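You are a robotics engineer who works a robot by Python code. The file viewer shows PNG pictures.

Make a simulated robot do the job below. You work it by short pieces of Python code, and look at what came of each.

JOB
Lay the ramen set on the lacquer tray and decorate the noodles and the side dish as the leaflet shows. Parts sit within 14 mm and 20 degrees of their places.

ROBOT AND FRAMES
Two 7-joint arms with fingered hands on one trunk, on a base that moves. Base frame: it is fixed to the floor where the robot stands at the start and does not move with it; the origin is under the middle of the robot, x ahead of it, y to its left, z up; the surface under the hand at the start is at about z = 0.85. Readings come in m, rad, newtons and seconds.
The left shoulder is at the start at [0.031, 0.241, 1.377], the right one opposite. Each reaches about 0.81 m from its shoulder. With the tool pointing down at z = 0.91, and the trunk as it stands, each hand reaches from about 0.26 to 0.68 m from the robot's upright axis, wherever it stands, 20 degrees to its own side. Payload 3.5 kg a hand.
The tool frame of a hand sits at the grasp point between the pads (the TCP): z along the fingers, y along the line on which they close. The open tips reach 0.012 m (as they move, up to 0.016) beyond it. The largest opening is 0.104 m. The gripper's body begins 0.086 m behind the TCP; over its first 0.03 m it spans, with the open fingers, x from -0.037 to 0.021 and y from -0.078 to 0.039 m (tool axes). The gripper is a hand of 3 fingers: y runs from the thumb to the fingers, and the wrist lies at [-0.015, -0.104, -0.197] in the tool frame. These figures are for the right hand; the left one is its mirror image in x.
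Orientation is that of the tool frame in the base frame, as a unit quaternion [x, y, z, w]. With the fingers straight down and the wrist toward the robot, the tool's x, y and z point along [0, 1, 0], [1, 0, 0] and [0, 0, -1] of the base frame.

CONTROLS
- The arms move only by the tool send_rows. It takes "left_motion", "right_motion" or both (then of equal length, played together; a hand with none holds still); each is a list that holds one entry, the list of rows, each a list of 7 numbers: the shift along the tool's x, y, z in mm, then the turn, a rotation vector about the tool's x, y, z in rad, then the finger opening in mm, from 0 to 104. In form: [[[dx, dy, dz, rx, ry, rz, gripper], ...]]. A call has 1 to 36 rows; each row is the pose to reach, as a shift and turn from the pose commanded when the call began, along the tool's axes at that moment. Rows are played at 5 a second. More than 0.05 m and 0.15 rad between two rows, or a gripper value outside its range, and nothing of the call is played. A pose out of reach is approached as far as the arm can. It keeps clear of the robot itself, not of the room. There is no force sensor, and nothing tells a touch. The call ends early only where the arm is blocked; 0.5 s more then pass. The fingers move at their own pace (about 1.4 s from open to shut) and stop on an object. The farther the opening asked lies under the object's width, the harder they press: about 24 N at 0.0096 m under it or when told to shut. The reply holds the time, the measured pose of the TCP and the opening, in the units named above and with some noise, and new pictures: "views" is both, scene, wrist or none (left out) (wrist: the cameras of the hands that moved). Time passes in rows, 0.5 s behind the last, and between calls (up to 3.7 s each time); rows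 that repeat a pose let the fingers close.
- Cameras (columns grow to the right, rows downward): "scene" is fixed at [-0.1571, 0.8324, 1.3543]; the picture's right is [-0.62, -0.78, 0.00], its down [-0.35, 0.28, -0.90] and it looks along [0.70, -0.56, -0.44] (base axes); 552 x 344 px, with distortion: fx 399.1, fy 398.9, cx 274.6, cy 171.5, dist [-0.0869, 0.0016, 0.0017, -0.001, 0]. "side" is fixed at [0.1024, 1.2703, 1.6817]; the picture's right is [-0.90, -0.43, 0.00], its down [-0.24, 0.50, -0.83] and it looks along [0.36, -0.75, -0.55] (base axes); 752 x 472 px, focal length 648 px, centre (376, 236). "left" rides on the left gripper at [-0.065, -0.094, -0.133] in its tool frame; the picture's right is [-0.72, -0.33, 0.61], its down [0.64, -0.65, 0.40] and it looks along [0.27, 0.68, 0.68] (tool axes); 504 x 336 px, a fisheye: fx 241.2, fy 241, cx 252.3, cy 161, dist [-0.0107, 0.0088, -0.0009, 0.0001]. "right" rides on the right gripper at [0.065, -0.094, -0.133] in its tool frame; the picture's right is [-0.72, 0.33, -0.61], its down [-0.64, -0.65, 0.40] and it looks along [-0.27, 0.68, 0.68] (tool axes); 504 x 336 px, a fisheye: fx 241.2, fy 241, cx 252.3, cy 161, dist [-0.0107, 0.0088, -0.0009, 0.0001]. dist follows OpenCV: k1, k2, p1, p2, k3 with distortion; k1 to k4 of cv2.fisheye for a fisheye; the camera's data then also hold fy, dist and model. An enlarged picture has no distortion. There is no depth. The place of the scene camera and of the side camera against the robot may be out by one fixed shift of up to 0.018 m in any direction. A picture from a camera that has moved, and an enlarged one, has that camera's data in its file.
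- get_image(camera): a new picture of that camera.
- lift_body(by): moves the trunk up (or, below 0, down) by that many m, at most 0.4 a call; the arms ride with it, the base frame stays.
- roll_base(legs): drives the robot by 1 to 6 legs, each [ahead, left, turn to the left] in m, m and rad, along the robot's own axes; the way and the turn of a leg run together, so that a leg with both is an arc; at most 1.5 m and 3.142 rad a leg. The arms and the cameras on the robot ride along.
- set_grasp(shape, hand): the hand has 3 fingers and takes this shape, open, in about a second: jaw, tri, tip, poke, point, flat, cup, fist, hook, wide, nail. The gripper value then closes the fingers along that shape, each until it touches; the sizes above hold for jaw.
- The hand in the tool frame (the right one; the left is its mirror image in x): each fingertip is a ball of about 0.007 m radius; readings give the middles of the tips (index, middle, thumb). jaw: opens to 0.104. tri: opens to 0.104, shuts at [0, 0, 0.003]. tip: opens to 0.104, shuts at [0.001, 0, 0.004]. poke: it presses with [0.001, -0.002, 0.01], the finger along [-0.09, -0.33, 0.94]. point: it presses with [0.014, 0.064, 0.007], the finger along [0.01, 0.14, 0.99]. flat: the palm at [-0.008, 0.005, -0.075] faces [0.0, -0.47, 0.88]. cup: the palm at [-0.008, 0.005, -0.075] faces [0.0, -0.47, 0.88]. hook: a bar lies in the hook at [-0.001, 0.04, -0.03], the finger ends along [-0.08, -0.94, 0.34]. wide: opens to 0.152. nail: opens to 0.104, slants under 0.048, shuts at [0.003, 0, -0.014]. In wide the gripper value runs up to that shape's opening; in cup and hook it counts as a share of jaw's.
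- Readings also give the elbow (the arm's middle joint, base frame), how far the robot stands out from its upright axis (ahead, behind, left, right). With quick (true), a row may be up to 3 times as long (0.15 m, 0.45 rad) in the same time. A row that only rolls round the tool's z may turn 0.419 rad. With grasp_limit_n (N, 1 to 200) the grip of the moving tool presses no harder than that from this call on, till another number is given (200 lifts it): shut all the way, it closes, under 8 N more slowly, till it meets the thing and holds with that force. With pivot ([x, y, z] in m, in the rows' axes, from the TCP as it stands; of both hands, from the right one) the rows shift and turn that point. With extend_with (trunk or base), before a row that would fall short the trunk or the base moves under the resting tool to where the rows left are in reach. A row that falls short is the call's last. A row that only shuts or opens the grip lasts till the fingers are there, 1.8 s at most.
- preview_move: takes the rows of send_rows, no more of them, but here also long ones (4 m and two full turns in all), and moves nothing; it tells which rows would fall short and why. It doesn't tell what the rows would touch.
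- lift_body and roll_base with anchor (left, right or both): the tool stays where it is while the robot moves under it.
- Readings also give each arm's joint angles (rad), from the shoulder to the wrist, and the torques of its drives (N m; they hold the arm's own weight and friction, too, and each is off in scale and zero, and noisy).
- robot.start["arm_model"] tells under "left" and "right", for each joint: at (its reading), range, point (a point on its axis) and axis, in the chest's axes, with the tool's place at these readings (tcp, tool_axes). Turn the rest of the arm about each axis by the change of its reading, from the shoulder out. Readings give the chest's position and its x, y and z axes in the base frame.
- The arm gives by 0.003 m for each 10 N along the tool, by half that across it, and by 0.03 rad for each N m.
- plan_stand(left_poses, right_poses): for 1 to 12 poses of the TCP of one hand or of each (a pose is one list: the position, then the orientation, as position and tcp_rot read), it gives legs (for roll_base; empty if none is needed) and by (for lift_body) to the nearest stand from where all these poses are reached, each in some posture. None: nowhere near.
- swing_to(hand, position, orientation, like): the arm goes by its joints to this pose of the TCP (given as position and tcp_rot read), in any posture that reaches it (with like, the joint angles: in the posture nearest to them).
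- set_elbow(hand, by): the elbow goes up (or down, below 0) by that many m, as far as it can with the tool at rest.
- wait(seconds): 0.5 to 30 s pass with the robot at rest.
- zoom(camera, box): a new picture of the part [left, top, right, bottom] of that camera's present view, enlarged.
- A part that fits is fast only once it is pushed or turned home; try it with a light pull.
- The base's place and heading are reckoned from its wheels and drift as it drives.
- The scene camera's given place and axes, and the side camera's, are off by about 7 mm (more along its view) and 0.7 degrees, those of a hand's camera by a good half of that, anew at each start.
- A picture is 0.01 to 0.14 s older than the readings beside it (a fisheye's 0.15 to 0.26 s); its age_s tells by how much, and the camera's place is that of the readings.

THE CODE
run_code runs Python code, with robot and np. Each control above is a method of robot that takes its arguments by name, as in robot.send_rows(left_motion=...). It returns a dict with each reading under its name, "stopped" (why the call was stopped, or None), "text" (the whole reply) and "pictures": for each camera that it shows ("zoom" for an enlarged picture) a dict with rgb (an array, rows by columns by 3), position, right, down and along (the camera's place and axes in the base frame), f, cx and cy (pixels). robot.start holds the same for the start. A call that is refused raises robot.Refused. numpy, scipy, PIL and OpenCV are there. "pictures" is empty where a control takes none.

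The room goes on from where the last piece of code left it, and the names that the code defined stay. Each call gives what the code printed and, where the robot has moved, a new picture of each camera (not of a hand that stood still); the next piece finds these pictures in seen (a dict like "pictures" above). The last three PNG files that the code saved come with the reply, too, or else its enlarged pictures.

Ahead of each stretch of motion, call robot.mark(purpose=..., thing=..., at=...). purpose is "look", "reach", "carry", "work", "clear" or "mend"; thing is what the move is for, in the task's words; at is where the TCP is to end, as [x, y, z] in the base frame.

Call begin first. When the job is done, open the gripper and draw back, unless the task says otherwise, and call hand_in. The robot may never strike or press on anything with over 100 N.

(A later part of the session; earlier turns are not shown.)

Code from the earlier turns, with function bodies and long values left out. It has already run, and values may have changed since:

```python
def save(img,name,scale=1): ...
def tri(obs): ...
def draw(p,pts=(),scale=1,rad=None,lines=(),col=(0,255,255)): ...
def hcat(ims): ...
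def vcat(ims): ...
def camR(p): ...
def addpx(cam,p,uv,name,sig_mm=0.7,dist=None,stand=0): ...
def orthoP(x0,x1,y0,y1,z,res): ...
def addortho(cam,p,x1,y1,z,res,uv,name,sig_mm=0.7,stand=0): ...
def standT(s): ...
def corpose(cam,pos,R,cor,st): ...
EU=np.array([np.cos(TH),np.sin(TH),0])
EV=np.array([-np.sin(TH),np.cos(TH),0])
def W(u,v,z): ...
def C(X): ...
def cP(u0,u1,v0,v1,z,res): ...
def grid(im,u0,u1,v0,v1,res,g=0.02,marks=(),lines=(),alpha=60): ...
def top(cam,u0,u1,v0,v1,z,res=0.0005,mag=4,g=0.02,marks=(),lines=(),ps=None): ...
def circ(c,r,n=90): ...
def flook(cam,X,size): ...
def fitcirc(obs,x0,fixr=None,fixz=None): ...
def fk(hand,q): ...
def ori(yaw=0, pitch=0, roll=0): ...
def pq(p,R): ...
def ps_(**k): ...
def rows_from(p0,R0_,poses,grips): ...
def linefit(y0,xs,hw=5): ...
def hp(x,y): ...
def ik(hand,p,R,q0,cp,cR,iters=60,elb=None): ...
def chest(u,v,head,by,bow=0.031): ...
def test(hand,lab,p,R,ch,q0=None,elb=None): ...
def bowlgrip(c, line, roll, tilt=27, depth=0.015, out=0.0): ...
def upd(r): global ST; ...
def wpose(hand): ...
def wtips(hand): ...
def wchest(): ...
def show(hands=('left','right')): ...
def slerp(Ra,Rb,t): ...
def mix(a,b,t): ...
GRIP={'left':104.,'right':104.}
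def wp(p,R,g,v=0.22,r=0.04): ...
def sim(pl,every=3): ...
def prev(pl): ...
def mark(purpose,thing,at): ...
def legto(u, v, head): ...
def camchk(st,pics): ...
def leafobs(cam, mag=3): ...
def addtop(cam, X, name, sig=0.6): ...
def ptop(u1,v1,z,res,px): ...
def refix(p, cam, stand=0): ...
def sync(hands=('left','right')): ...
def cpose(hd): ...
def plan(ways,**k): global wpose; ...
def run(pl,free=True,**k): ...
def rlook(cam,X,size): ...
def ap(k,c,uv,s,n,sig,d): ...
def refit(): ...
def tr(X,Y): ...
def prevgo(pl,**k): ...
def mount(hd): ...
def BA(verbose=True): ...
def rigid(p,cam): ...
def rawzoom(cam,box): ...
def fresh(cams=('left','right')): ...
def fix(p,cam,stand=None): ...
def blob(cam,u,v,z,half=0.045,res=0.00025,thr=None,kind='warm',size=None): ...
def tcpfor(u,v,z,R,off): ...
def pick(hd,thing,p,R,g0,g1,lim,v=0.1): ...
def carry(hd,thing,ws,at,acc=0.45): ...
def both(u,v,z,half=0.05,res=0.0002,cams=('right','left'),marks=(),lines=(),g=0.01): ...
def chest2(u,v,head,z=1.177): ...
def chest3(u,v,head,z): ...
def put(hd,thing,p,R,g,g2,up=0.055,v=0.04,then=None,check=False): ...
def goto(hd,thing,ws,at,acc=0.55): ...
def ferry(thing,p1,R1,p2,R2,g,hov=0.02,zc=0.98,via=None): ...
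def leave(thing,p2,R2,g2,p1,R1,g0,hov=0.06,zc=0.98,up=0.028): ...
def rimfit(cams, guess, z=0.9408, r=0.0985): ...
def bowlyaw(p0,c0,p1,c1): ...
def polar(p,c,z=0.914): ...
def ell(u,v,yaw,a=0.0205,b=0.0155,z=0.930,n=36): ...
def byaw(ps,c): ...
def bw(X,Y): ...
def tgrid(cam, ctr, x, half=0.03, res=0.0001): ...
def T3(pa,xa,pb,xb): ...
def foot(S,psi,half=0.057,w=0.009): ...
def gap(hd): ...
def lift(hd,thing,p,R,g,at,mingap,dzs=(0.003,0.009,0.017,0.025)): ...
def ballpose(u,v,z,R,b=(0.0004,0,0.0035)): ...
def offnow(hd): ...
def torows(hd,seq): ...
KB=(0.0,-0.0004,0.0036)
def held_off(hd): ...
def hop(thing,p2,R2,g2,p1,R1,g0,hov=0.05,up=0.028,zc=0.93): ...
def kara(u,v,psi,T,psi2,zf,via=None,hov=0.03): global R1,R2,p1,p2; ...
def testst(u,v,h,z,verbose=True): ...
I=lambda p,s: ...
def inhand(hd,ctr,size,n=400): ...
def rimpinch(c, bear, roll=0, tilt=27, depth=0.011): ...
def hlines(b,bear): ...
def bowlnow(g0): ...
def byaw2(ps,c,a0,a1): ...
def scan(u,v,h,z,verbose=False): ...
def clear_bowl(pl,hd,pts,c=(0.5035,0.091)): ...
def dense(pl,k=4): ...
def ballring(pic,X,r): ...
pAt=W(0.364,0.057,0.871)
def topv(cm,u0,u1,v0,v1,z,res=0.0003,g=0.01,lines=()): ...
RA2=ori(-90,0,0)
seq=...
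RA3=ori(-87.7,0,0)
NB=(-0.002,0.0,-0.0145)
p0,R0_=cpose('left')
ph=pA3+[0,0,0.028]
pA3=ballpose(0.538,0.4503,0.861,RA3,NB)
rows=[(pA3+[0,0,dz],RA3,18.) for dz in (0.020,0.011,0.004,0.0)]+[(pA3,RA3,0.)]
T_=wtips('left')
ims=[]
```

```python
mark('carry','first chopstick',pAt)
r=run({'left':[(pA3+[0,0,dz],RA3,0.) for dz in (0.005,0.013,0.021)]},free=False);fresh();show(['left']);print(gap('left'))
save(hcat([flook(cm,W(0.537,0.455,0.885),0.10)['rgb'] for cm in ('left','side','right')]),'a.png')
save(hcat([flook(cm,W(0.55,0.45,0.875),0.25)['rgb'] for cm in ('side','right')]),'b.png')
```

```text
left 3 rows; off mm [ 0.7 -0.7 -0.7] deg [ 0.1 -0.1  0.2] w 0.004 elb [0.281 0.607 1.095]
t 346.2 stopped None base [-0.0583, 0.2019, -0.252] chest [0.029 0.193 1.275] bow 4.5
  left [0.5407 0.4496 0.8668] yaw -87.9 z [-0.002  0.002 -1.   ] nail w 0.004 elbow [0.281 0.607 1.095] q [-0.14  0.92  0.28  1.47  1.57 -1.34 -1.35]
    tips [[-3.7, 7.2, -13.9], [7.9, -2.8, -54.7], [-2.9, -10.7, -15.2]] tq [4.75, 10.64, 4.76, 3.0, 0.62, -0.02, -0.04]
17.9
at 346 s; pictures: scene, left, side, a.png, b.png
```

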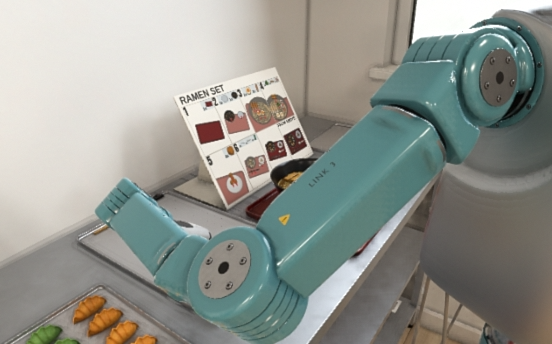

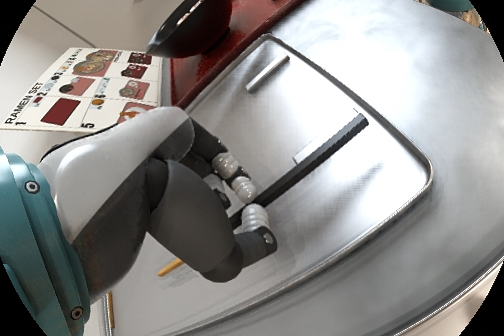

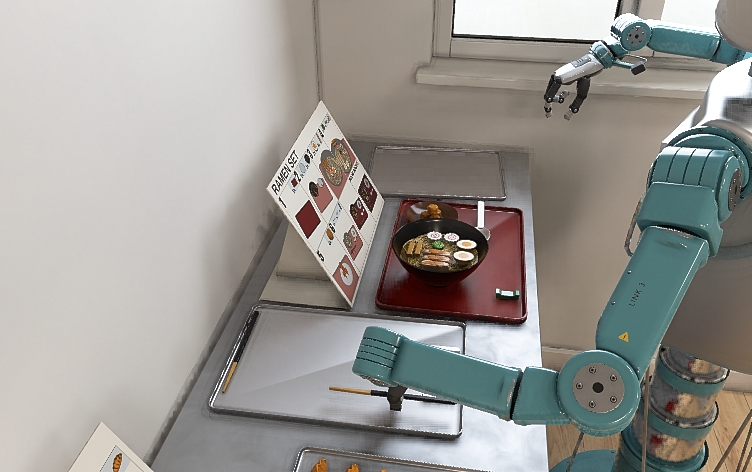

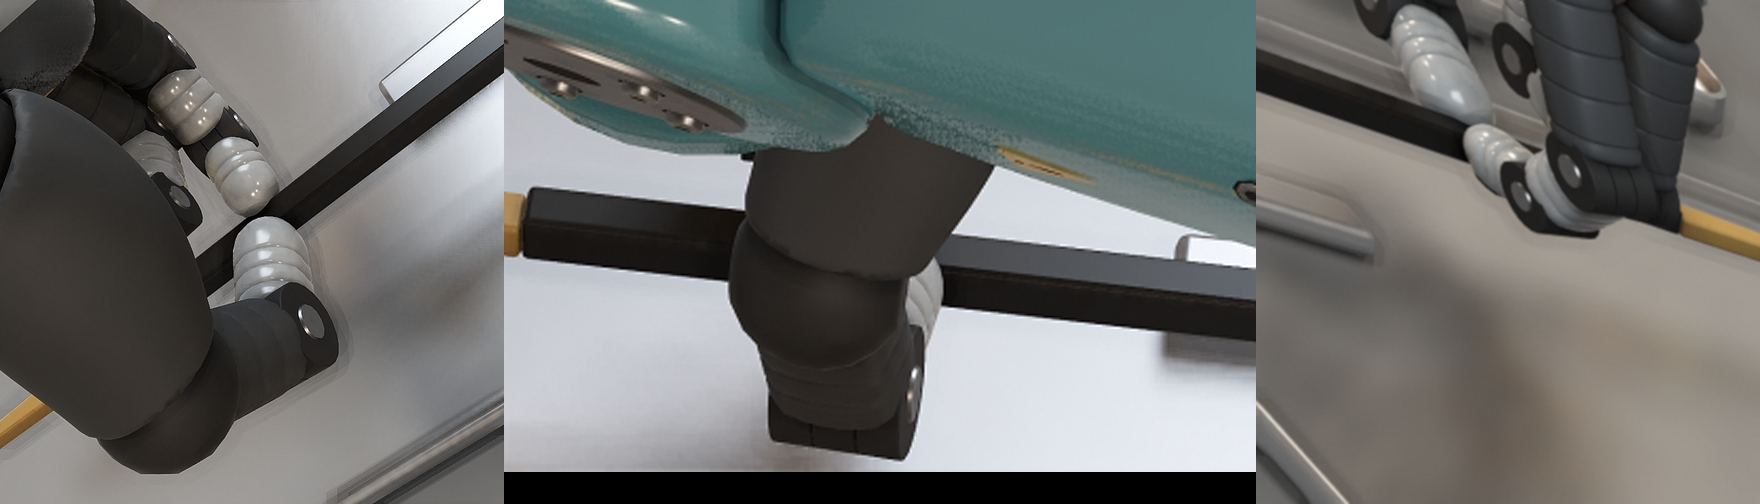

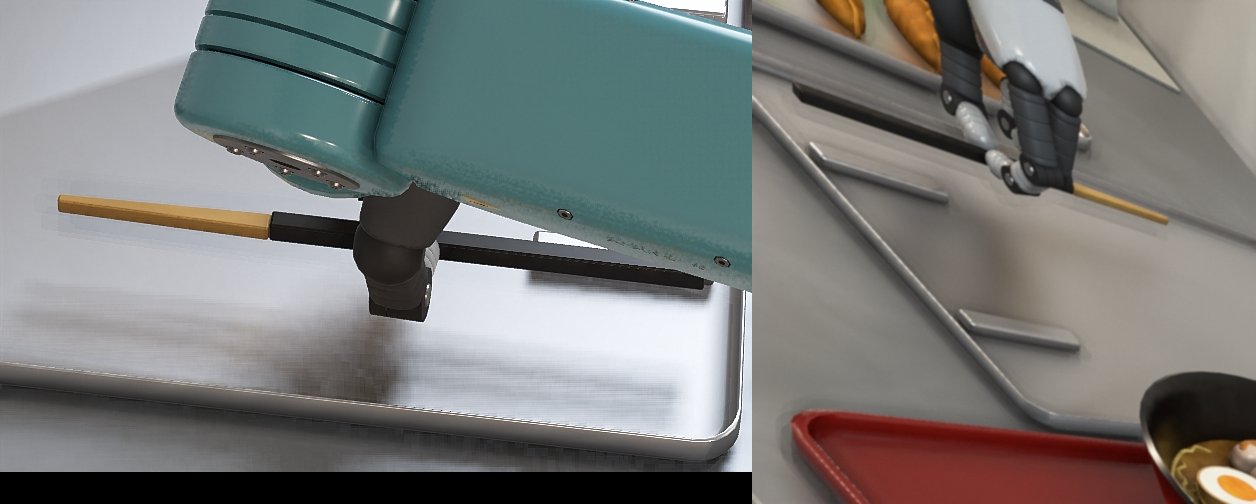

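```python
pa={cm:flook(cm,W(0.537,0.455,0.885),0.10) for cm in ('left','side','right')}
pb={cm:flook(cm,W(0.55,0.45,0.875),0.25) for cm in ('side','right')}
pc_={cm:flook(cm,W(0.537,0.445,0.92),0.16) for cm in ('right','side')}
pT,RT_=wpose('left')
def tool(X): return np.round(RT_.T@(X-pT)*1e3,1)
def ray(p,xy):
    d=p['along']+(xy[0]-p['cx'])/p['f']*p['right']+(xy[1]-p['cy'])/p['f']*p['down'];return p['position'],d/np.linalg.norm(d)
def tri2(obs):
    A_m=np.zeros((3,3));b_m=np.zeros(3);rs=[ray(p,xy) for p,xy in obs]
    for o,d in rs:M=np.eye(3)-np.outer(d,d);A_m+=M;b_m+=M@o
    X=np.linalg.solve(A_m,b_m);return X,[round(float(np.linalg.norm(np.cross(X-o,d)))*1e3,1) for o,d in rs]
for nm,obs in [('IP cap',[(pa['left'],(311,320)),(pa['side'],(410,393))]),('DIP',[(pa['left'],(236,125)),(pa['right'],(265,192))]),
   ('tip',[(pb['side'],(60,202)),(pb['right'],(415,219))]),('colour',[(pb['side'],(271,219)),(pb['right'],(323,185))]),('butt',[(pb['side'],(705,276)),(pb['right'],(45,91))])]:
    X,e=tri2(obs);print(nm,np.round(C(X),4),tool(X),e)
# silhouette of the hand against points of the tool plane
ims=[]
for cm in ('right',):
    pic=pc_[cm];ls=[]
    for y in (30,40,50):ls+=[[pT+RT_@np.array([x,y,-10])*1e-3,pT+RT_@np.array([x,y,-110])*1e-3] for x in (-10,)]
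    for z in (-10,-30,-50,-70,-90,-110):ls+=[[pT+RT_@np.array([-10,30,z])*1e-3,pT+RT_@np.array([-10,50,z])*1e-3]]
    ims.append(draw(pic,[],1,lines=ls))
save(hcat(ims),'a.png')
```

```text
IP cap [0.5291 0.4834 0.8893] [-10.4 -34.2 -22.4] [0.7, 0.7]
DIP [0.5317 0.4261 0.8838] [ -9.9  23.2 -17. ] [0.8, 0.8]
tip [0.6536 0.455  0.8787] [113.   -1.2 -12. ] [0.8, 0.8]
colour [0.5848 0.4521 0.8801] [ 44.2  -0.8 -13.4] [1.3, 1.3]
butt [0.4447 0.4508 0.8767] [-95.9  -4.8  -9.7] [0.7, 0.7]
at 346 s; pictures: a.png
```

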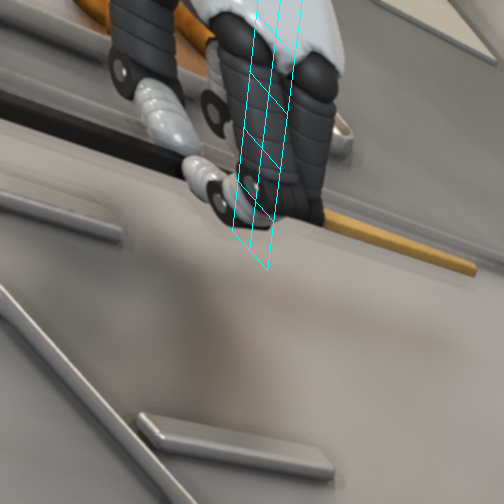

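```python
def ray(p,xy):
    xy=np.array(xy,float);d=p['along']+(xy[...,0:1]-p['cx'])/p['f']*p['right']+(xy[...,1:2]-p['cy'])/p['f']*p['down'];return d/np.linalg.norm(d,axis=-1,keepdims=True)
tri2=tri
HN=[(x,y,z) for x in (-14,3,20) for y,z in ((30,-15),(47,-28),(46,-45),(44,-60),(44,-73),(41,-86),(40,-100),(40,-116))]+[(x,y,z) for x in (-24,28) for y,z in ((36,-73),(36,-86),(36,-116),(-68,-70),(-78,-100))]
STK=[(x,-2,z) for x in (-96,-50,50,113) for z in (-7,-15)]
CB=(0,-0.002,-0.011)
RP=ori(0,5,2.7);pP=ballpose(0.365,0.060,0.8656,RP,CB)
RPh=ori(0,9,2.7);pPh=ballpose(0.3625,0.060,0.8656+0.014,RPh,CB)
def cw(u,v,z,R,v_=0.18,r=0.05): return wp(ballpose(u,v,z,R,CB),R,0,v=v_,r=r)
ws=[cw(0.53,0.425,0.903,ori(-84),r=0.03),cw(0.45,0.31,0.905,ori(-60,1)),cw(0.385,0.22,0.905,ori(-34,5,1)),cw(0.353,0.135,0.898,ori(-8,11,2),r=0.04),wp(pPh,RPh,0,v=0.12)]
pl=plan({'left':ws},acc=0.3)
print(clear_bowl(dense(pl),'left',HN),clear_bowl(dense(pl),'left',STK),clear_bowl({'left':[(pP,RP,0)]},'left',HN))
prev(pl);sim(pl,2)
print(np.round(C(pP+RP@np.array([0,-0.034,-0.0224])),4))
```

```text
(np.float64(0.007), 69, (20, 44, -60)) (np.float64(0.076), 73, (50, -2, -15)) (np.float64(0.005), 0, (20, 44, -73))
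19 rows: every row is in reach
left 1 [0.532 0.431 0.883] g0 err 0.000 0.00 q [-0.2   0.91  0.32  1.61  1.54 -1.31 -1.2 ] elb [0.27 0.61 1.1 ] wr [0.54 0.54 1.08]
left 3 [0.499 0.378 0.893] g0 err 0.000 0.00 q [-0.32  0.84  0.34  1.92  1.35 -1.17 -0.8 ] elb [0.24 0.62 1.08] wr [0.49 0.48 1.09]
left 5 [0.461 0.322 0.894] g0 err 0.000 0.00 q [-0.36  0.72  0.24  2.19  0.99 -1.12 -0.36] elb [0.21 0.6  1.06] wr [0.42 0.42 1.09]
left 7 [0.428 0.275 0.894] g0 err 0.000 0.00 q [-0.34  0.53  0.09  2.36  0.56 -1.19 -0.03] elb [0.17 0.57 1.03] wr [0.37 0.37 1.09]
left 9 [0.399 0.234 0.894] g0 err 0.000 0.00 q [-0.34  0.29 -0.09  2.45  0.12 -1.27  0.15] elb [0.13 0.51 1.  ] wr [0.31 0.32 1.08]
left 11 [0.379 0.194 0.892] g0 err 0.000 0.00 q [-0.36  0.04 -0.29  2.42 -0.34 -1.27  0.28] elb [0.08 0.45 0.99] wr [0.27 0.26 1.08]
left 13 [0.365 0.156 0.889] g0 err 0.000 0.00 q [-0.38 -0.19 -0.44  2.3  -0.76 -1.2   0.47] elb [0.04 0.39 1.  ] wr [0.24 0.2  1.07]
left 15 [0.361 0.108 0.881] g0 err 0.000 0.00 q [-0.32 -0.38 -0.5   2.07 -1.06 -1.19  0.68] elb [0.03 0.33 1.01] wr [0.22 0.13 1.06]
left 17 [0.365 0.068 0.871] g0 err 0.000 0.00 q [-0.16 -0.4  -0.54  1.87 -1.11 -1.32  0.86] elb [0.07 0.3  1.  ] wr [0.23 0.08 1.05]
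left 18 [0.366 0.061 0.869] g0 err 0.000 0.00 q [-0.12 -0.4  -0.55  1.83 -1.12 -1.35  0.89] elb [0.07 0.29 1.  ] wr [0.23 0.07 1.05]
[0.3321 0.0595 0.8742]
at 346 s; pictures: scene, side
```

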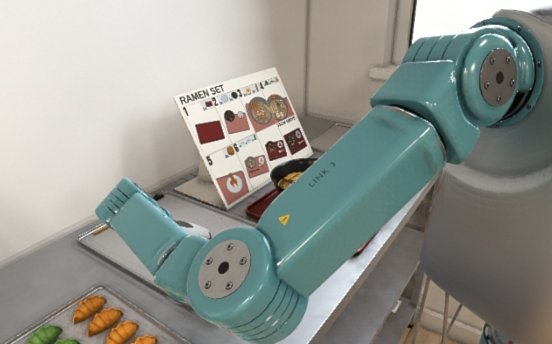

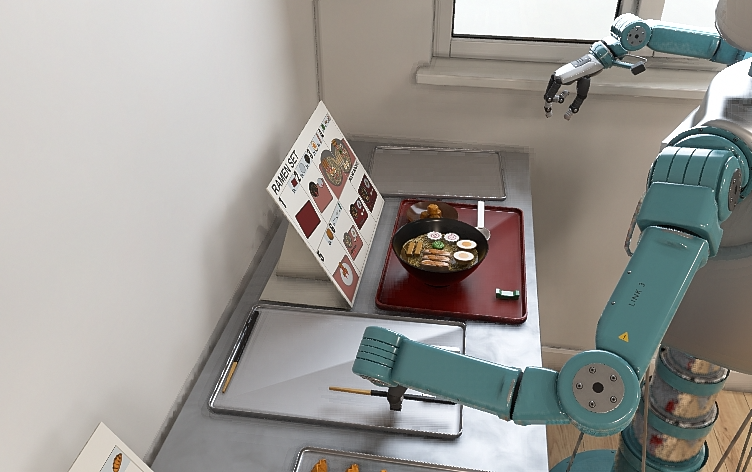

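```python
RPh=ori(0,9,2.7);pPh=ballpose(0.3565,0.060,0.8656+0.015,RPh,CB)
ws=[cw(0.53,0.425,0.903,ori(-84),r=0.03),cw(0.45,0.31,0.905,ori(-60,1)),cw(0.383,0.22,0.903,ori(-34,5,1)),cw(0.346,0.135,0.896,ori(-8,10,2),r=0.04),wp(pPh,RPh,0,v=0.12)]
pl=plan({'left':ws},acc=0.3)
print(clear_bowl(dense(pl),'left',HN))
if prev(pl):
    mark('carry','first chopstick',pP);run(pl);fresh();show(['left']);print(gap('left'))
    save(hcat([flook(cm,W(0.375,0.07,0.90),0.25)['rgb'] for cm in ('left','side','right')]),'a.png')
```

```text
(np.float64(0.013), 69, (20, 44, -60))
19 rows: every row is in reach
left 19 rows; off mm [ 0.5 -0.2  0.6] deg [-0.1 -0.2 -0.3] w 0.0027 elb [0.195 0.335 0.98 ]
t 352.0 stopped None base [-0.0583, 0.2019, -0.252] chest [0.029 0.193 1.275] bow 4.5
  left [0.3607 0.0603 0.8707] yaw 0.3 z [ 0.158  0.043 -0.987] nail w 0.0027 elbow [0.195 0.335 0.98 ] q [ 0.21 -0.03 -0.92  1.83 -0.74 -1.79  1.21]
    tips [[-3.8, 5.9, -14.2], [8.3, -2.0, -56.0], [-2.2, -11.5, -14.8]] tq [5.01, -4.68, 0.52, 5.42, -0.56, 0.33, 0.01]
17.4
at 352 s; pictures: scene, left, side, a.png
```

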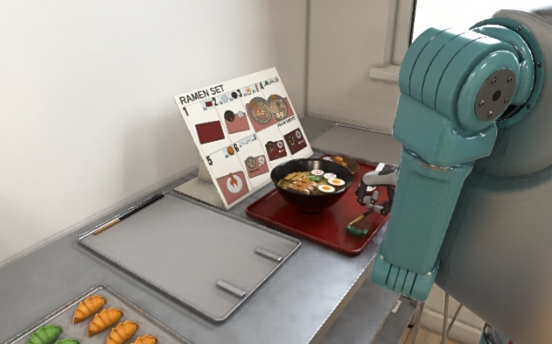

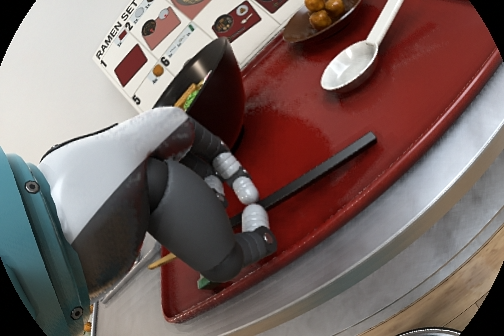

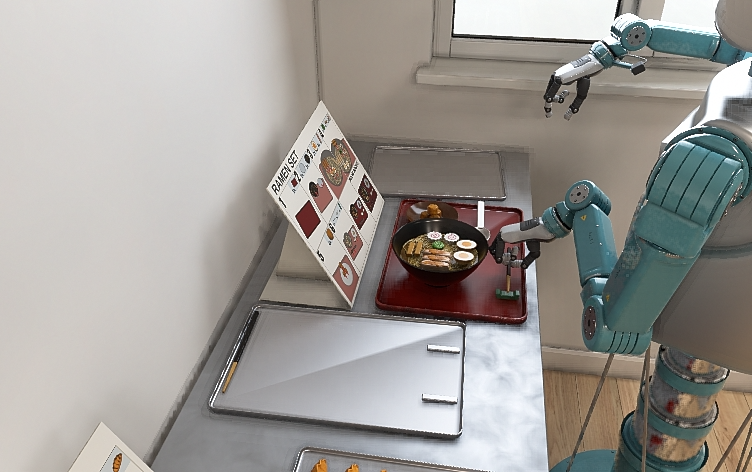

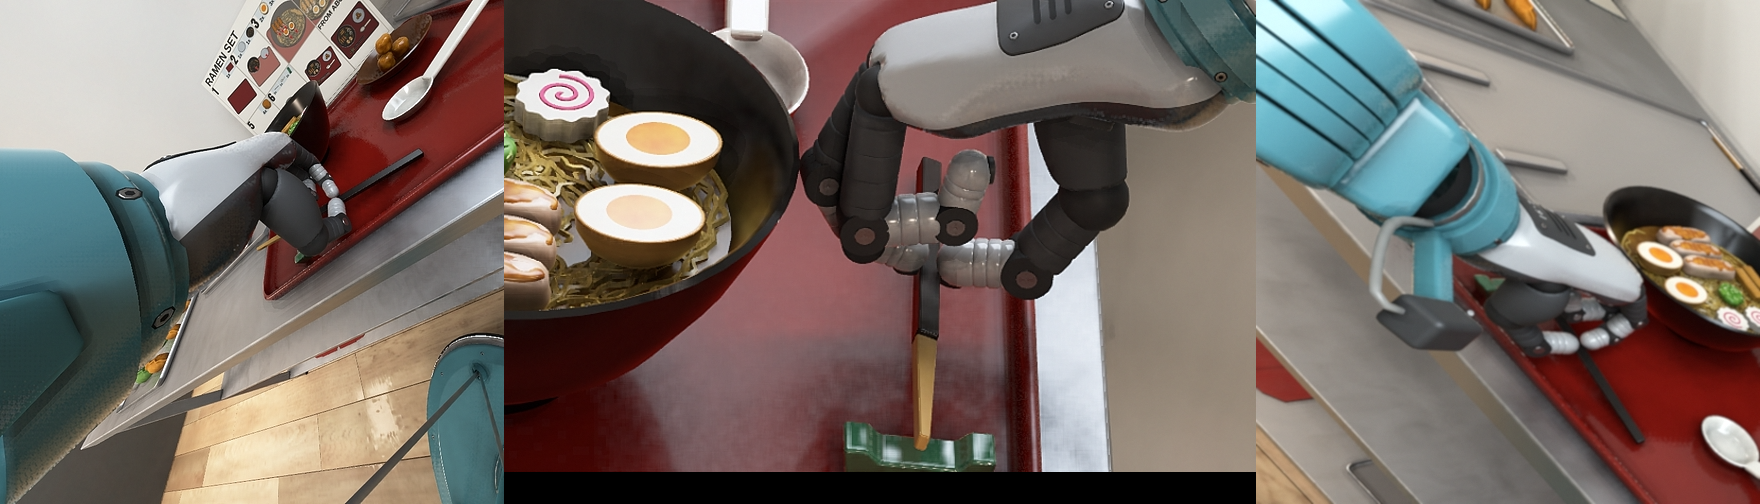

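```python
pT,RT_=wpose('left')
Xb=pT+RT_@np.array([-0.096,-0.002,-0.011]);Xt=pT+RT_@np.array([0.113,-0.002,-0.011])
pe={('b',cm):flook(cm,Xb,0.06) for cm in ('side','right','left')}
pe.update({('t',cm):flook(cm,Xt,0.06) for cm in ('side','scene','left')})
save(vcat([hcat([draw(pe[(e,cm)],[X],1) for (e_,cm) in pe if e_==e]) for e,X in (('b',Xb),('t',Xt))]),'a.png')
print([(k,v['rgb'].shape) for k,v in pe.items()])
```

```text
[(('b', 'side'), (472, 752, 3)), (('b', 'right'), (504, 504, 3)), (('b', 'left'), (504, 504, 3)), (('t', 'side'), (472, 752, 3)), (('t', 'scene'), (347, 552, 3)), (('t', 'left'), (504, 504, 3))]
at 352 s; pictures: a.png
```

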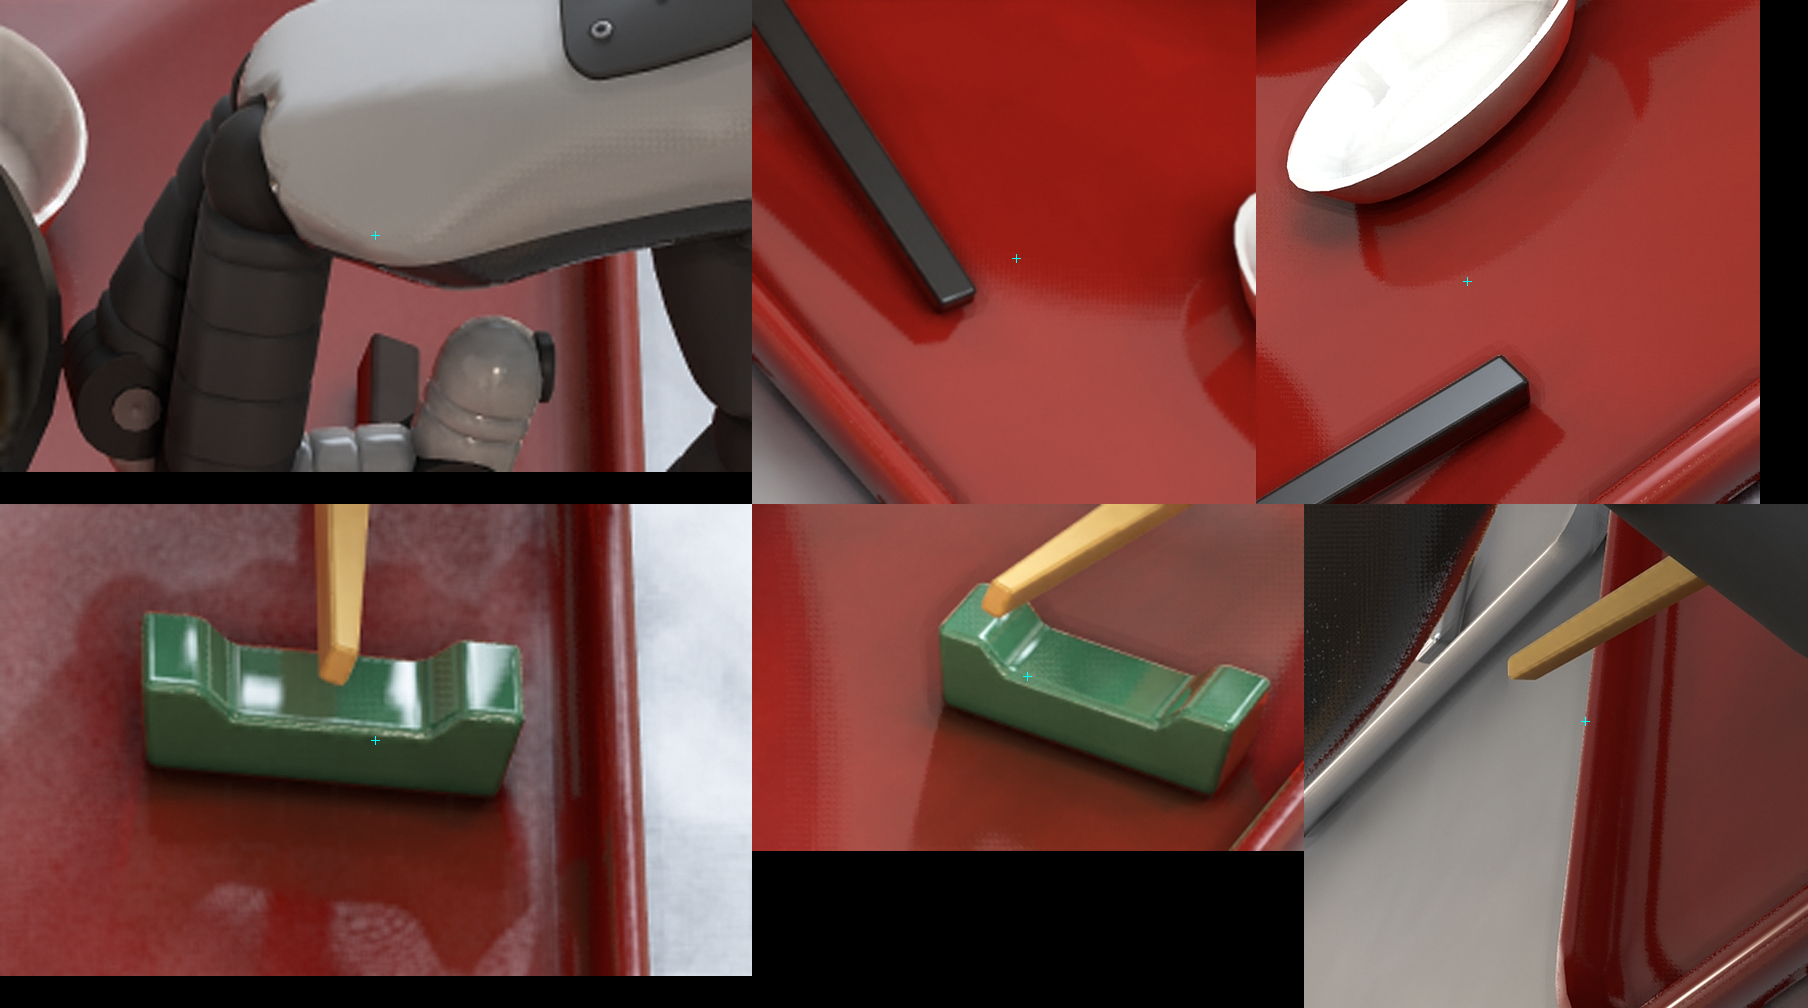

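```python
Xb,e=tri([(pe[('b','side')],(394,341)),(pe[('b','right')],(206,296)),(pe[('b','left')],(258,370))]);print(np.round(C(Xb),4),tool(Xb),e)
Xt,e=tri([(pe[('t','side')],(338,161)),(pe[('t','scene')],(243,96))]);print(np.round(C(Xt),4),tool(Xt),e)
def onz(p,xy,z):
    d=ray(p,xy);return np.round(C(p['position']+d*(z-p['position'][2])/d[2]),4)
for xy in [(235,215),(425,230),(238,141),(418,157)]:print('saddle',onz(pe[('t','side')],xy,0.8635))
for xy in [(146,180),(522,210),(145,108),(520,142)]:print('lip',onz(pe[('t','side')],xy,0.8686))
```

```text
[ 0.3533 -0.0328  0.8619] [-93.3  -9.1   3.5] [0.6 0.6 0.8]
[0.3613 0.1732 0.8973] [113.9   5.4 -21.3] [0.1 0.1]
saddle [0.3703 0.1428 0.8635]
saddle [0.3468 0.142  0.8635]
saddle [0.3701 0.1277 0.8635]
saddle [0.3475 0.1273 0.8635]
lip [0.3819 0.144  0.8686]
lip [0.3354 0.1425 0.8686]
lip [0.3822 0.1294 0.8686]
lip [0.3354 0.1287 0.8686]
at 352 s; pictures: none, as the robot has not moved
```

```python
CB2=(0,-0.0026,-0.0057)
RP=ori(2.8,7,2.7);pP=ballpose(0.3653,0.0615,0.8632,RP,CB2)
p0,R0_=cpose('left')
rows=[(p0+(pP-p0)*np.array([a,a,b_]),slerp(R0_,RP,a),0.) for a,b_ in ((0.3,0.1),(0.7,0.35),(0.95,0.7),(1,1))]
print(clear_bowl({'left':rows},'left',HN))
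mark('carry','first chopstick',pP);run({'left':rows},free=False);fresh();show(['left']);print(gap('left'))
save(hcat([flook(cm,W(0.365,0.09,0.875),0.2)['rgb'] for cm in ('side','scene','right')]),'a.png')
```

```text
(np.float64(0.004), 2, (20, 44, -73))
left 4 rows; off mm [1.5 0.  1. ] deg [-0.4  0.2 -0. ] w 0.0034 elb [0.209 0.328 0.98 ]
t 353.0 stopped None base [-0.0583, 0.2019, -0.252] chest [0.027 0.193 1.277] bow 4.5
  left [0.37   0.0619 0.8589] yaw 2.8 z [ 0.126  0.057 -0.99 ] nail w 0.0034 elbow [0.209 0.328 0.98 ] q [ 0.25 -0.02 -0.91  1.77 -0.67 -1.8   1.28]
    tips [[-3.8, 5.9, -14.2], [8.3, -2.0, -56.0], [-2.7, -11.2, -15.6]] tq [4.36, -3.58, 1.21, 3.79, -0.16, 0.13, 0.01]
17.099999999999998
at 353 s; pictures: scene, left, side, a.png
```

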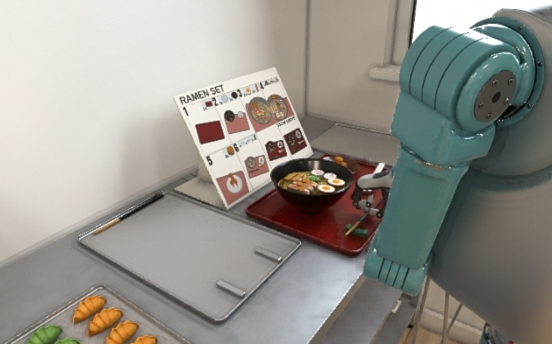

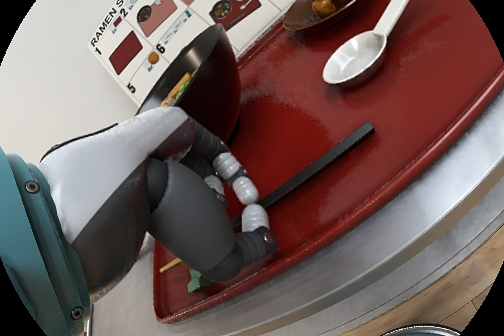

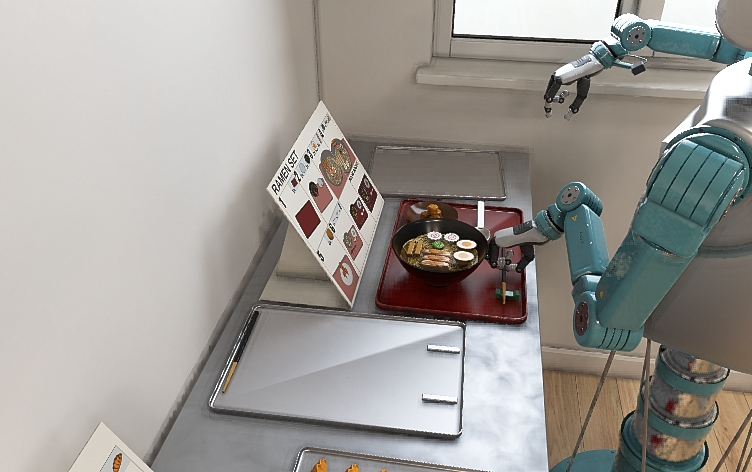

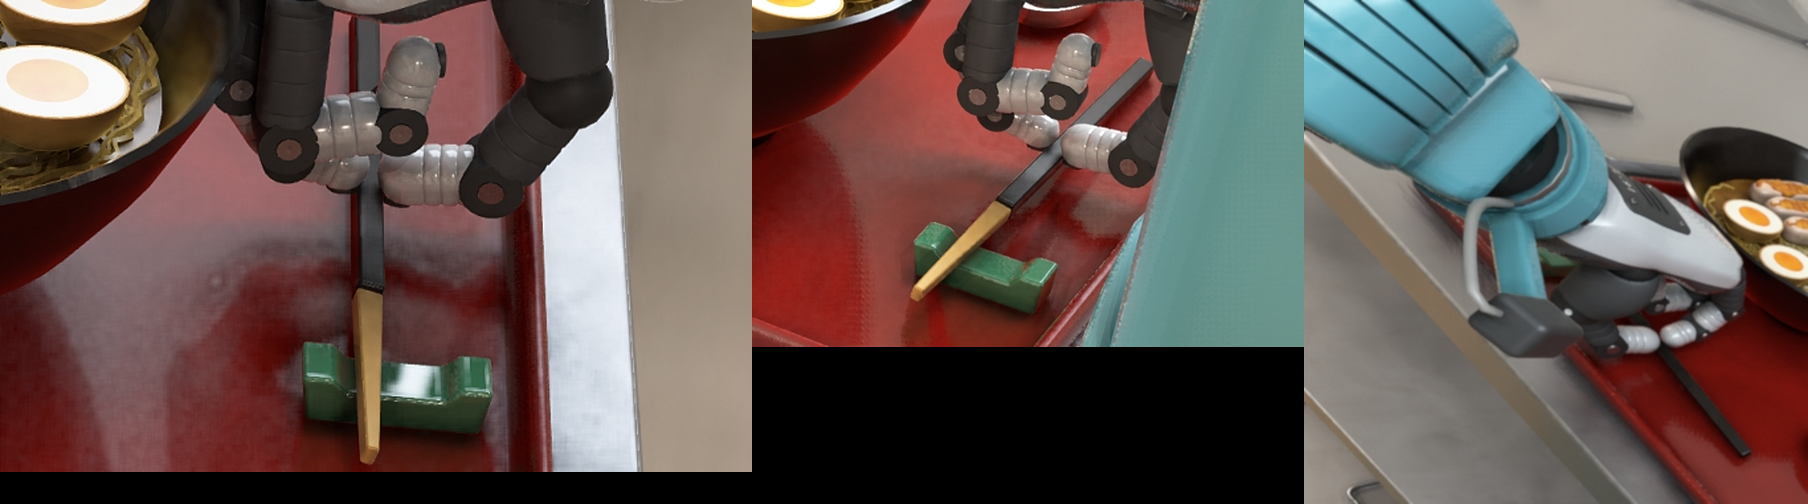

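```python
pT,RT_=wpose('left');X=pT+RT_@np.array([0,-0.002,-0.009])
save(hcat([flook(cm,X,0.045)['rgb'] for cm in ('side','scene','right')]),'a.png')
```

```text
at 353 s; pictures: a.png
```

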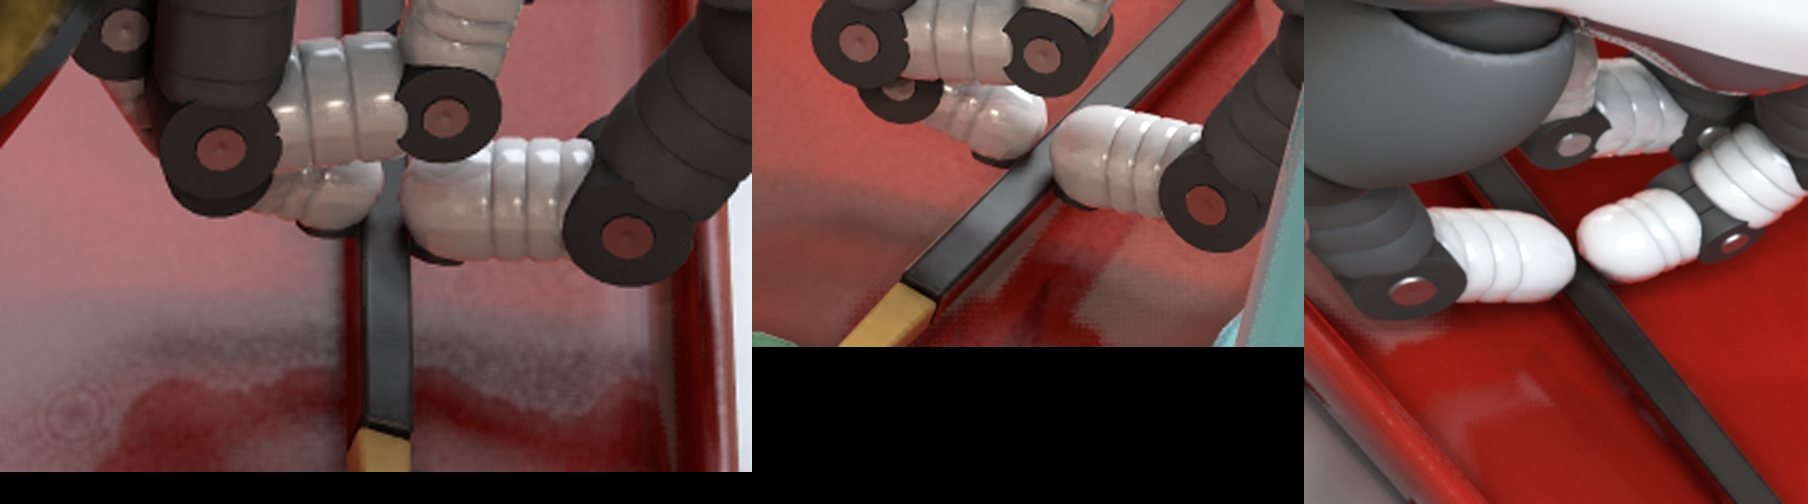

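```python
Ru=ori(2,10,2);pu=pP+[0,0,0.018]-0.001*EU
Ru2=ori(0,12,2);pu2=pP+[0,0,0.028]-0.016*EU+0.012*EV
rows=[(pP,RP,15.),(pP+[0,0,0.004],slerp(RP,Ru,0.3),15.),(pP+[0,0,0.011],slerp(RP,Ru,0.7),15.),(pu,Ru,15.),((pu+pu2)/2+[0,0,0.002],slerp(Ru,Ru2,0.6),15.),(pu2,Ru2,15.)]
HO=[(x,y+(3 if z>-50 and y>0 else 0),z) for x,y,z in HN]
print([clear_bowl({'left':[r_]},'left',HO)[0] for r_ in rows])
mark('clear','first chopstick',pu2);run({'left':rows},free=False);fresh();show(['left'])
save(hcat([flook(cm,W(0.365,0.08,0.865),0.24)['rgb'] for cm in ('side','scene','right')]),'a.png')
```

```text
[np.float64(0.005), np.float64(0.004), np.float64(0.006), np.float64(0.004), np.float64(0.008), np.float64(0.014)]
left 6 rows; off mm [ 1.2 -1.6 -1.6] deg [-0.2  0.   0. ] w 0.0154 elb [0.208 0.349 0.979]
t 355.5 stopped None base [-0.0583, 0.2019, -0.252] chest [0.028 0.193 1.277] bow 4.5
  left [0.3537 0.0723 0.8843] yaw -0.0 z [ 0.21   0.035 -0.977] nail w 0.0154 elbow [0.208 0.349 0.979] q [ 0.21  0.03 -1.    1.92 -0.77 -1.85  1.24]
    tips [[-3.1, 14.5, -13.0], [7.8, -4.5, -47.3], [-2.5, -15.1, -15.4]] tq [5.21, -5.12, 0.94, 4.77, -0.68, 0.12, -0.01]
at 355 s; pictures: scene, left, side, a.png
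```

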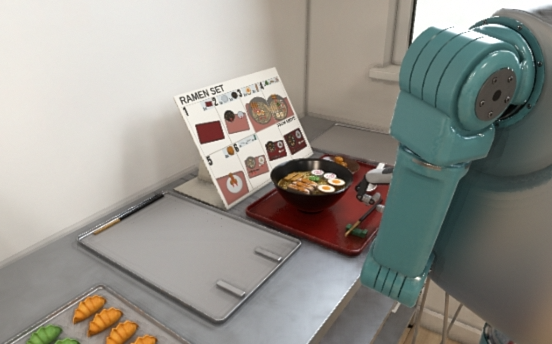

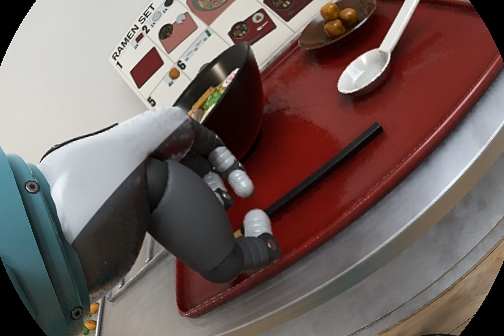

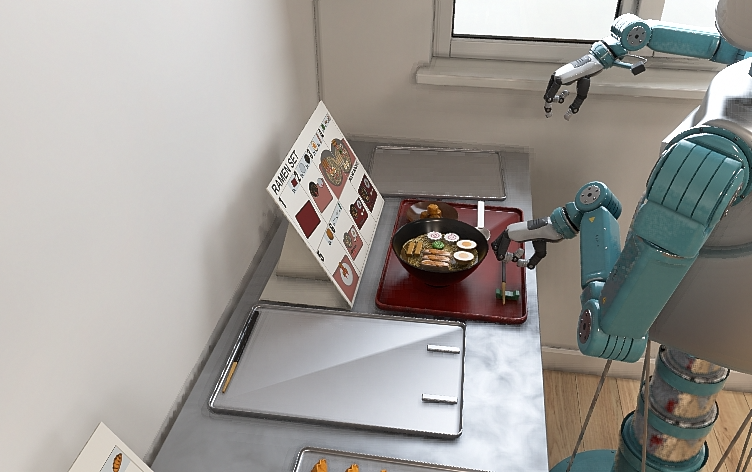

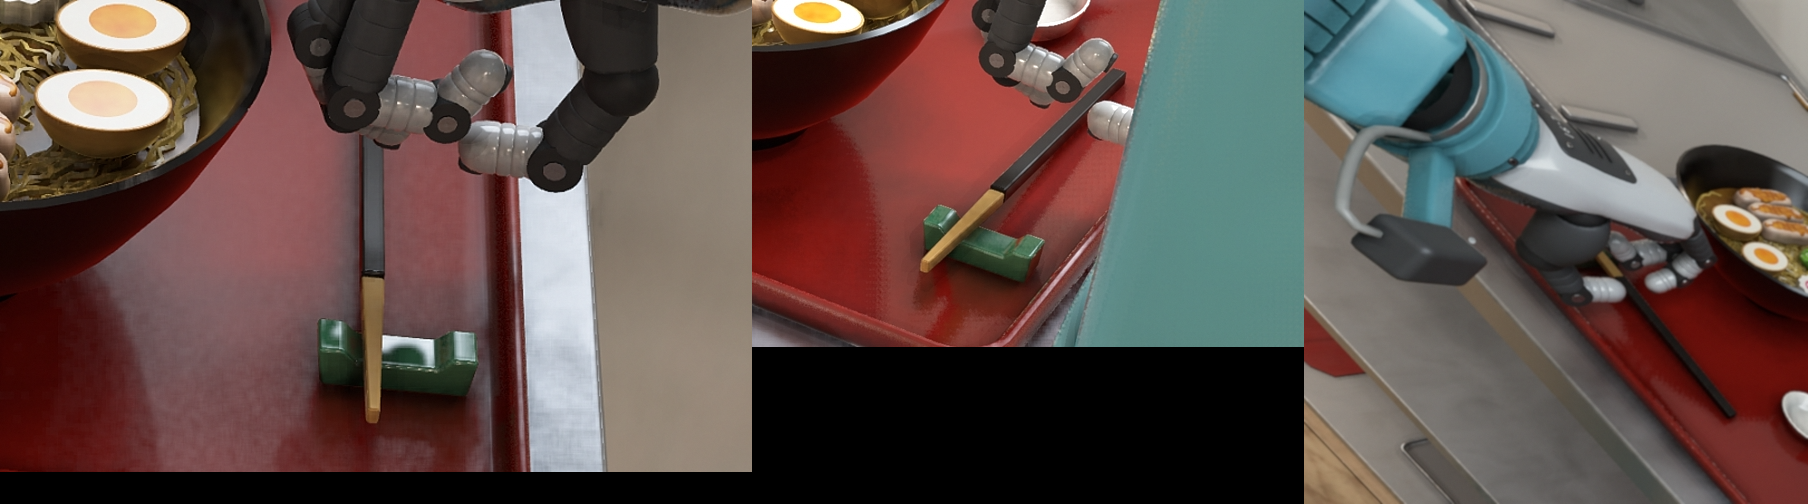

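```python
IB=(-0.0004,0.0555,0.0043)
RB=ori(2.3,0,0);pBh=ballpose(0.8468,0.355,0.888,RB,IB)
ws=[wp(W(0.350,0.135,0.89),ori(-8,11,2),15,r=0.04),wp(W(0.387,0.22,0.90),ori(-32,5,1),15,r=0.05),wp(W(0.48,0.315,0.915),ori(-25,2,0),30,r=0.06),wp(W(0.70,0.362,0.925),ori(0,1,0),104,r=0.06),wp(pBh,RB,104,v=0.16)]
pl=plan({'left':ws},acc=0.5)
print(clear_bowl(dense(pl),'left',HO),np.round(C(pBh),4))
ok=prev(pl);sim(pl,2)
pl2={'left':pl['left']+[(ballpose(0.8468,0.355,0.8665,RB,IB),RB,104.),(ballpose(0.81,0.355,0.8628,RB,IB),RB,104.),(ballpose(0.785,0.355,0.861,RB,NB),RB,18.)]}
prev(pl2);sim(pl2,1) if False else None
```

```text
(np.float64(0.014), 0, (20, 49, -45)) [0.7913 0.3532 0.8923]
17 rows: every row is in reach
left 1 [0.352 0.117 0.889] g15 err 0.000 0.00 q [ 0.14  0.2  -0.99  2.13 -0.7  -1.81  1.18] elb [0.21 0.41 0.98] wr [0.21 0.14 1.06]
left 3 [0.37  0.181 0.895] g15 err 0.000 0.00 q [ 0.06  0.56 -0.85  2.4  -0.38 -1.61  1.07] elb [0.25 0.51 1.01] wr [0.25 0.24 1.08]
left 5 [0.413 0.246 0.904] g19 err 0.000 0.00 q [-0.02  0.97 -0.61  2.46  0.04 -1.31  1.07] elb [0.29 0.59 1.09] wr [0.32 0.32 1.09]
left 7 [0.478 0.304 0.913] g32 err 0.000 0.00 q [-0.09  1.23 -0.41  2.36  0.29 -1.09  1.17] elb [0.31 0.63 1.16] wr [0.38 0.36 1.11]
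left 9 [0.56  0.332 0.919] g57 err 0.000 0.00 q [ 0.07  1.22 -0.38  2.12  0.48 -1.06  1.09] elb [0.33 0.62 1.16] wr [0.46 0.38 1.11]
left 11 [0.645 0.35  0.922] g85 err 0.000 0.00 q [ 0.33  1.08 -0.41  1.8   0.55 -1.12  0.94] elb [0.35 0.58 1.13] wr [0.54 0.38 1.12]
left 13 [0.721 0.358 0.915] g102 err 0.000 0.00 q [ 0.59  0.91 -0.47  1.42  0.54 -1.11  0.78] elb [0.38 0.53 1.12] wr [0.61 0.37 1.11]
left 15 [0.78  0.354 0.896] g104 err 0.000 0.00 q [ 0.83  0.73 -0.53  0.96  0.53 -0.98  0.6 ] elb [0.42 0.47 1.12] wr [0.67 0.37 1.09]
left 16 [0.791 0.353 0.892] g104 err 0.000 0.00 q [ 0.89  0.69 -0.54  0.84  0.53 -0.93  0.55] elb [0.42 0.45 1.13] wr [0.69 0.36 1.09]
20 rows: every row is in reach
at 355 s; pictures: scene, side
```

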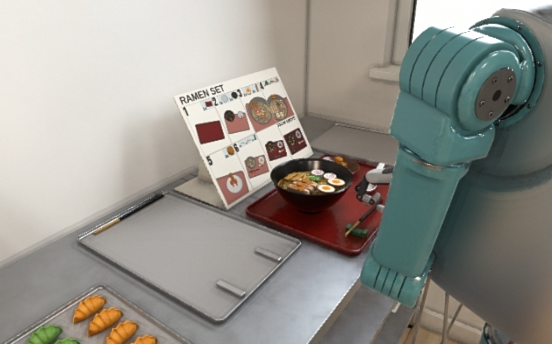

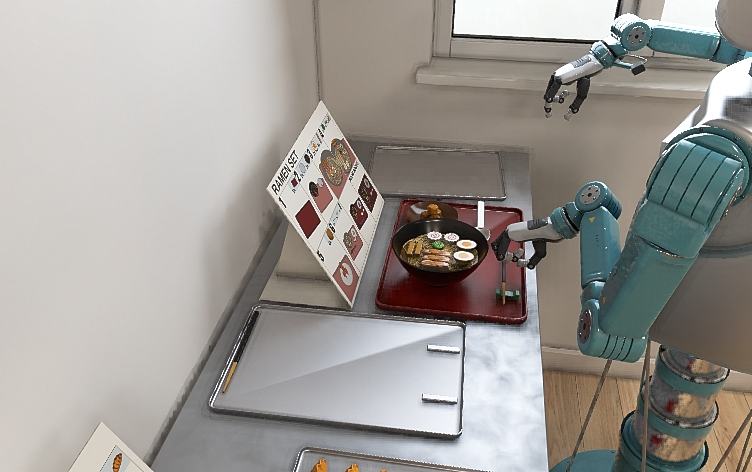

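```python
def rawpic(cm):
    return fix(robot.get_image(camera=cm)['pictures'][cm],cm)
gs=[W(0.635,0.235,0.853),W(0.80,0.235,1.09)]
pz={(i,cm):flook(cm,g_,0.12) for i,g_ in enumerate(gs) for cm in ('side','scene')}
save(vcat([hcat([draw(pz[(i,cm)],[gs[i]],1) for cm in ('side','scene')]) for i in (0,1)]),'a.png')
for r_ in pl['left'][9::2]+[pl['left'][-1]]:print(np.round(C(r_[0]+r_[1]@np.array([-0.065,-0.094,-0.133])),3))
```

```text
[0.448 0.296 1.049]
[0.542 0.296 1.053]
[0.625 0.293 1.047]
[0.688 0.286 1.029]
[0.7   0.284 1.025]
at 355 s; pictures: a.png
```

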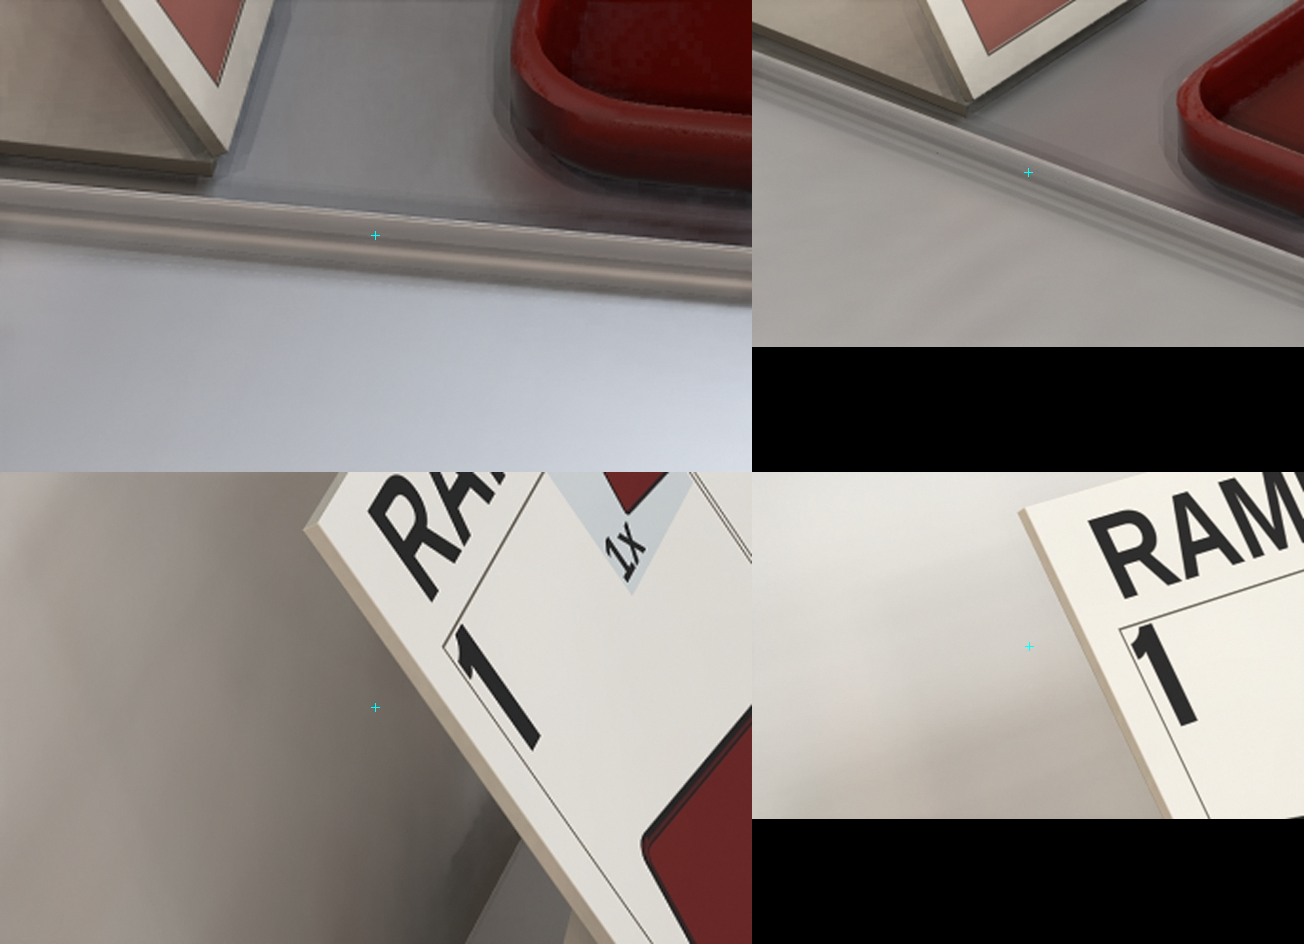

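```python
mark('reach','second chopstick',pBh-[0,0,0.022]);run(pl);fresh();show(['left'])
T_=wtips('left');print(np.round([C(t) for t in T_],4))
ims=[]
for cm in ('left','side','scene'):
    pic=flook(cm,W(0.843,0.355,0.878),0.07);ls=ballring(pic,T_[0],0.0072)+[[W(0.8355+du+0.002,0.305,0.8612),W(0.8355+du-0.002,0.405,0.8612)] for du in (0,0.0074)]
    ims.append(draw(pic,[],1,lines=ls))
save(hcat(ims),'a.png')
save(hcat([topv(cm,0.32,0.40,-0.05,0.19,0.865) for cm in ('side','scene')]),'b.png')
```

```text
left 17 rows; off mm [ 0.2 -1.6  0.5] deg [-0.  -0.   0.2] w 0.1037 elb [0.421 0.447 1.12 ]
t 359.3 stopped None base [-0.0583, 0.2019, -0.252] chest [0.028 0.193 1.275] bow 4.5
  left [0.7916 0.3515 0.8928] yaw 2.1 z [ 0.  0. -1.] nail w 0.1037 elbow [0.421 0.447 1.12 ] q [ 0.87  0.67 -0.48  0.85  0.49 -0.95  0.52]
    tips [[-0.7, 57.7, 1.7], [8.2, -2.9, -47.4], [-0.2, -60.4, 1.3]] tq [12.5, 6.41, 3.33, 4.0, -0.26, 0.62, -0.01]
[[0.8492 0.3529 0.8911]
 [0.7884 0.3596 0.9402]
 [0.7312 0.3491 0.8915]]
at 359 s; pictures: scene, left, side, a.png, b.png
```

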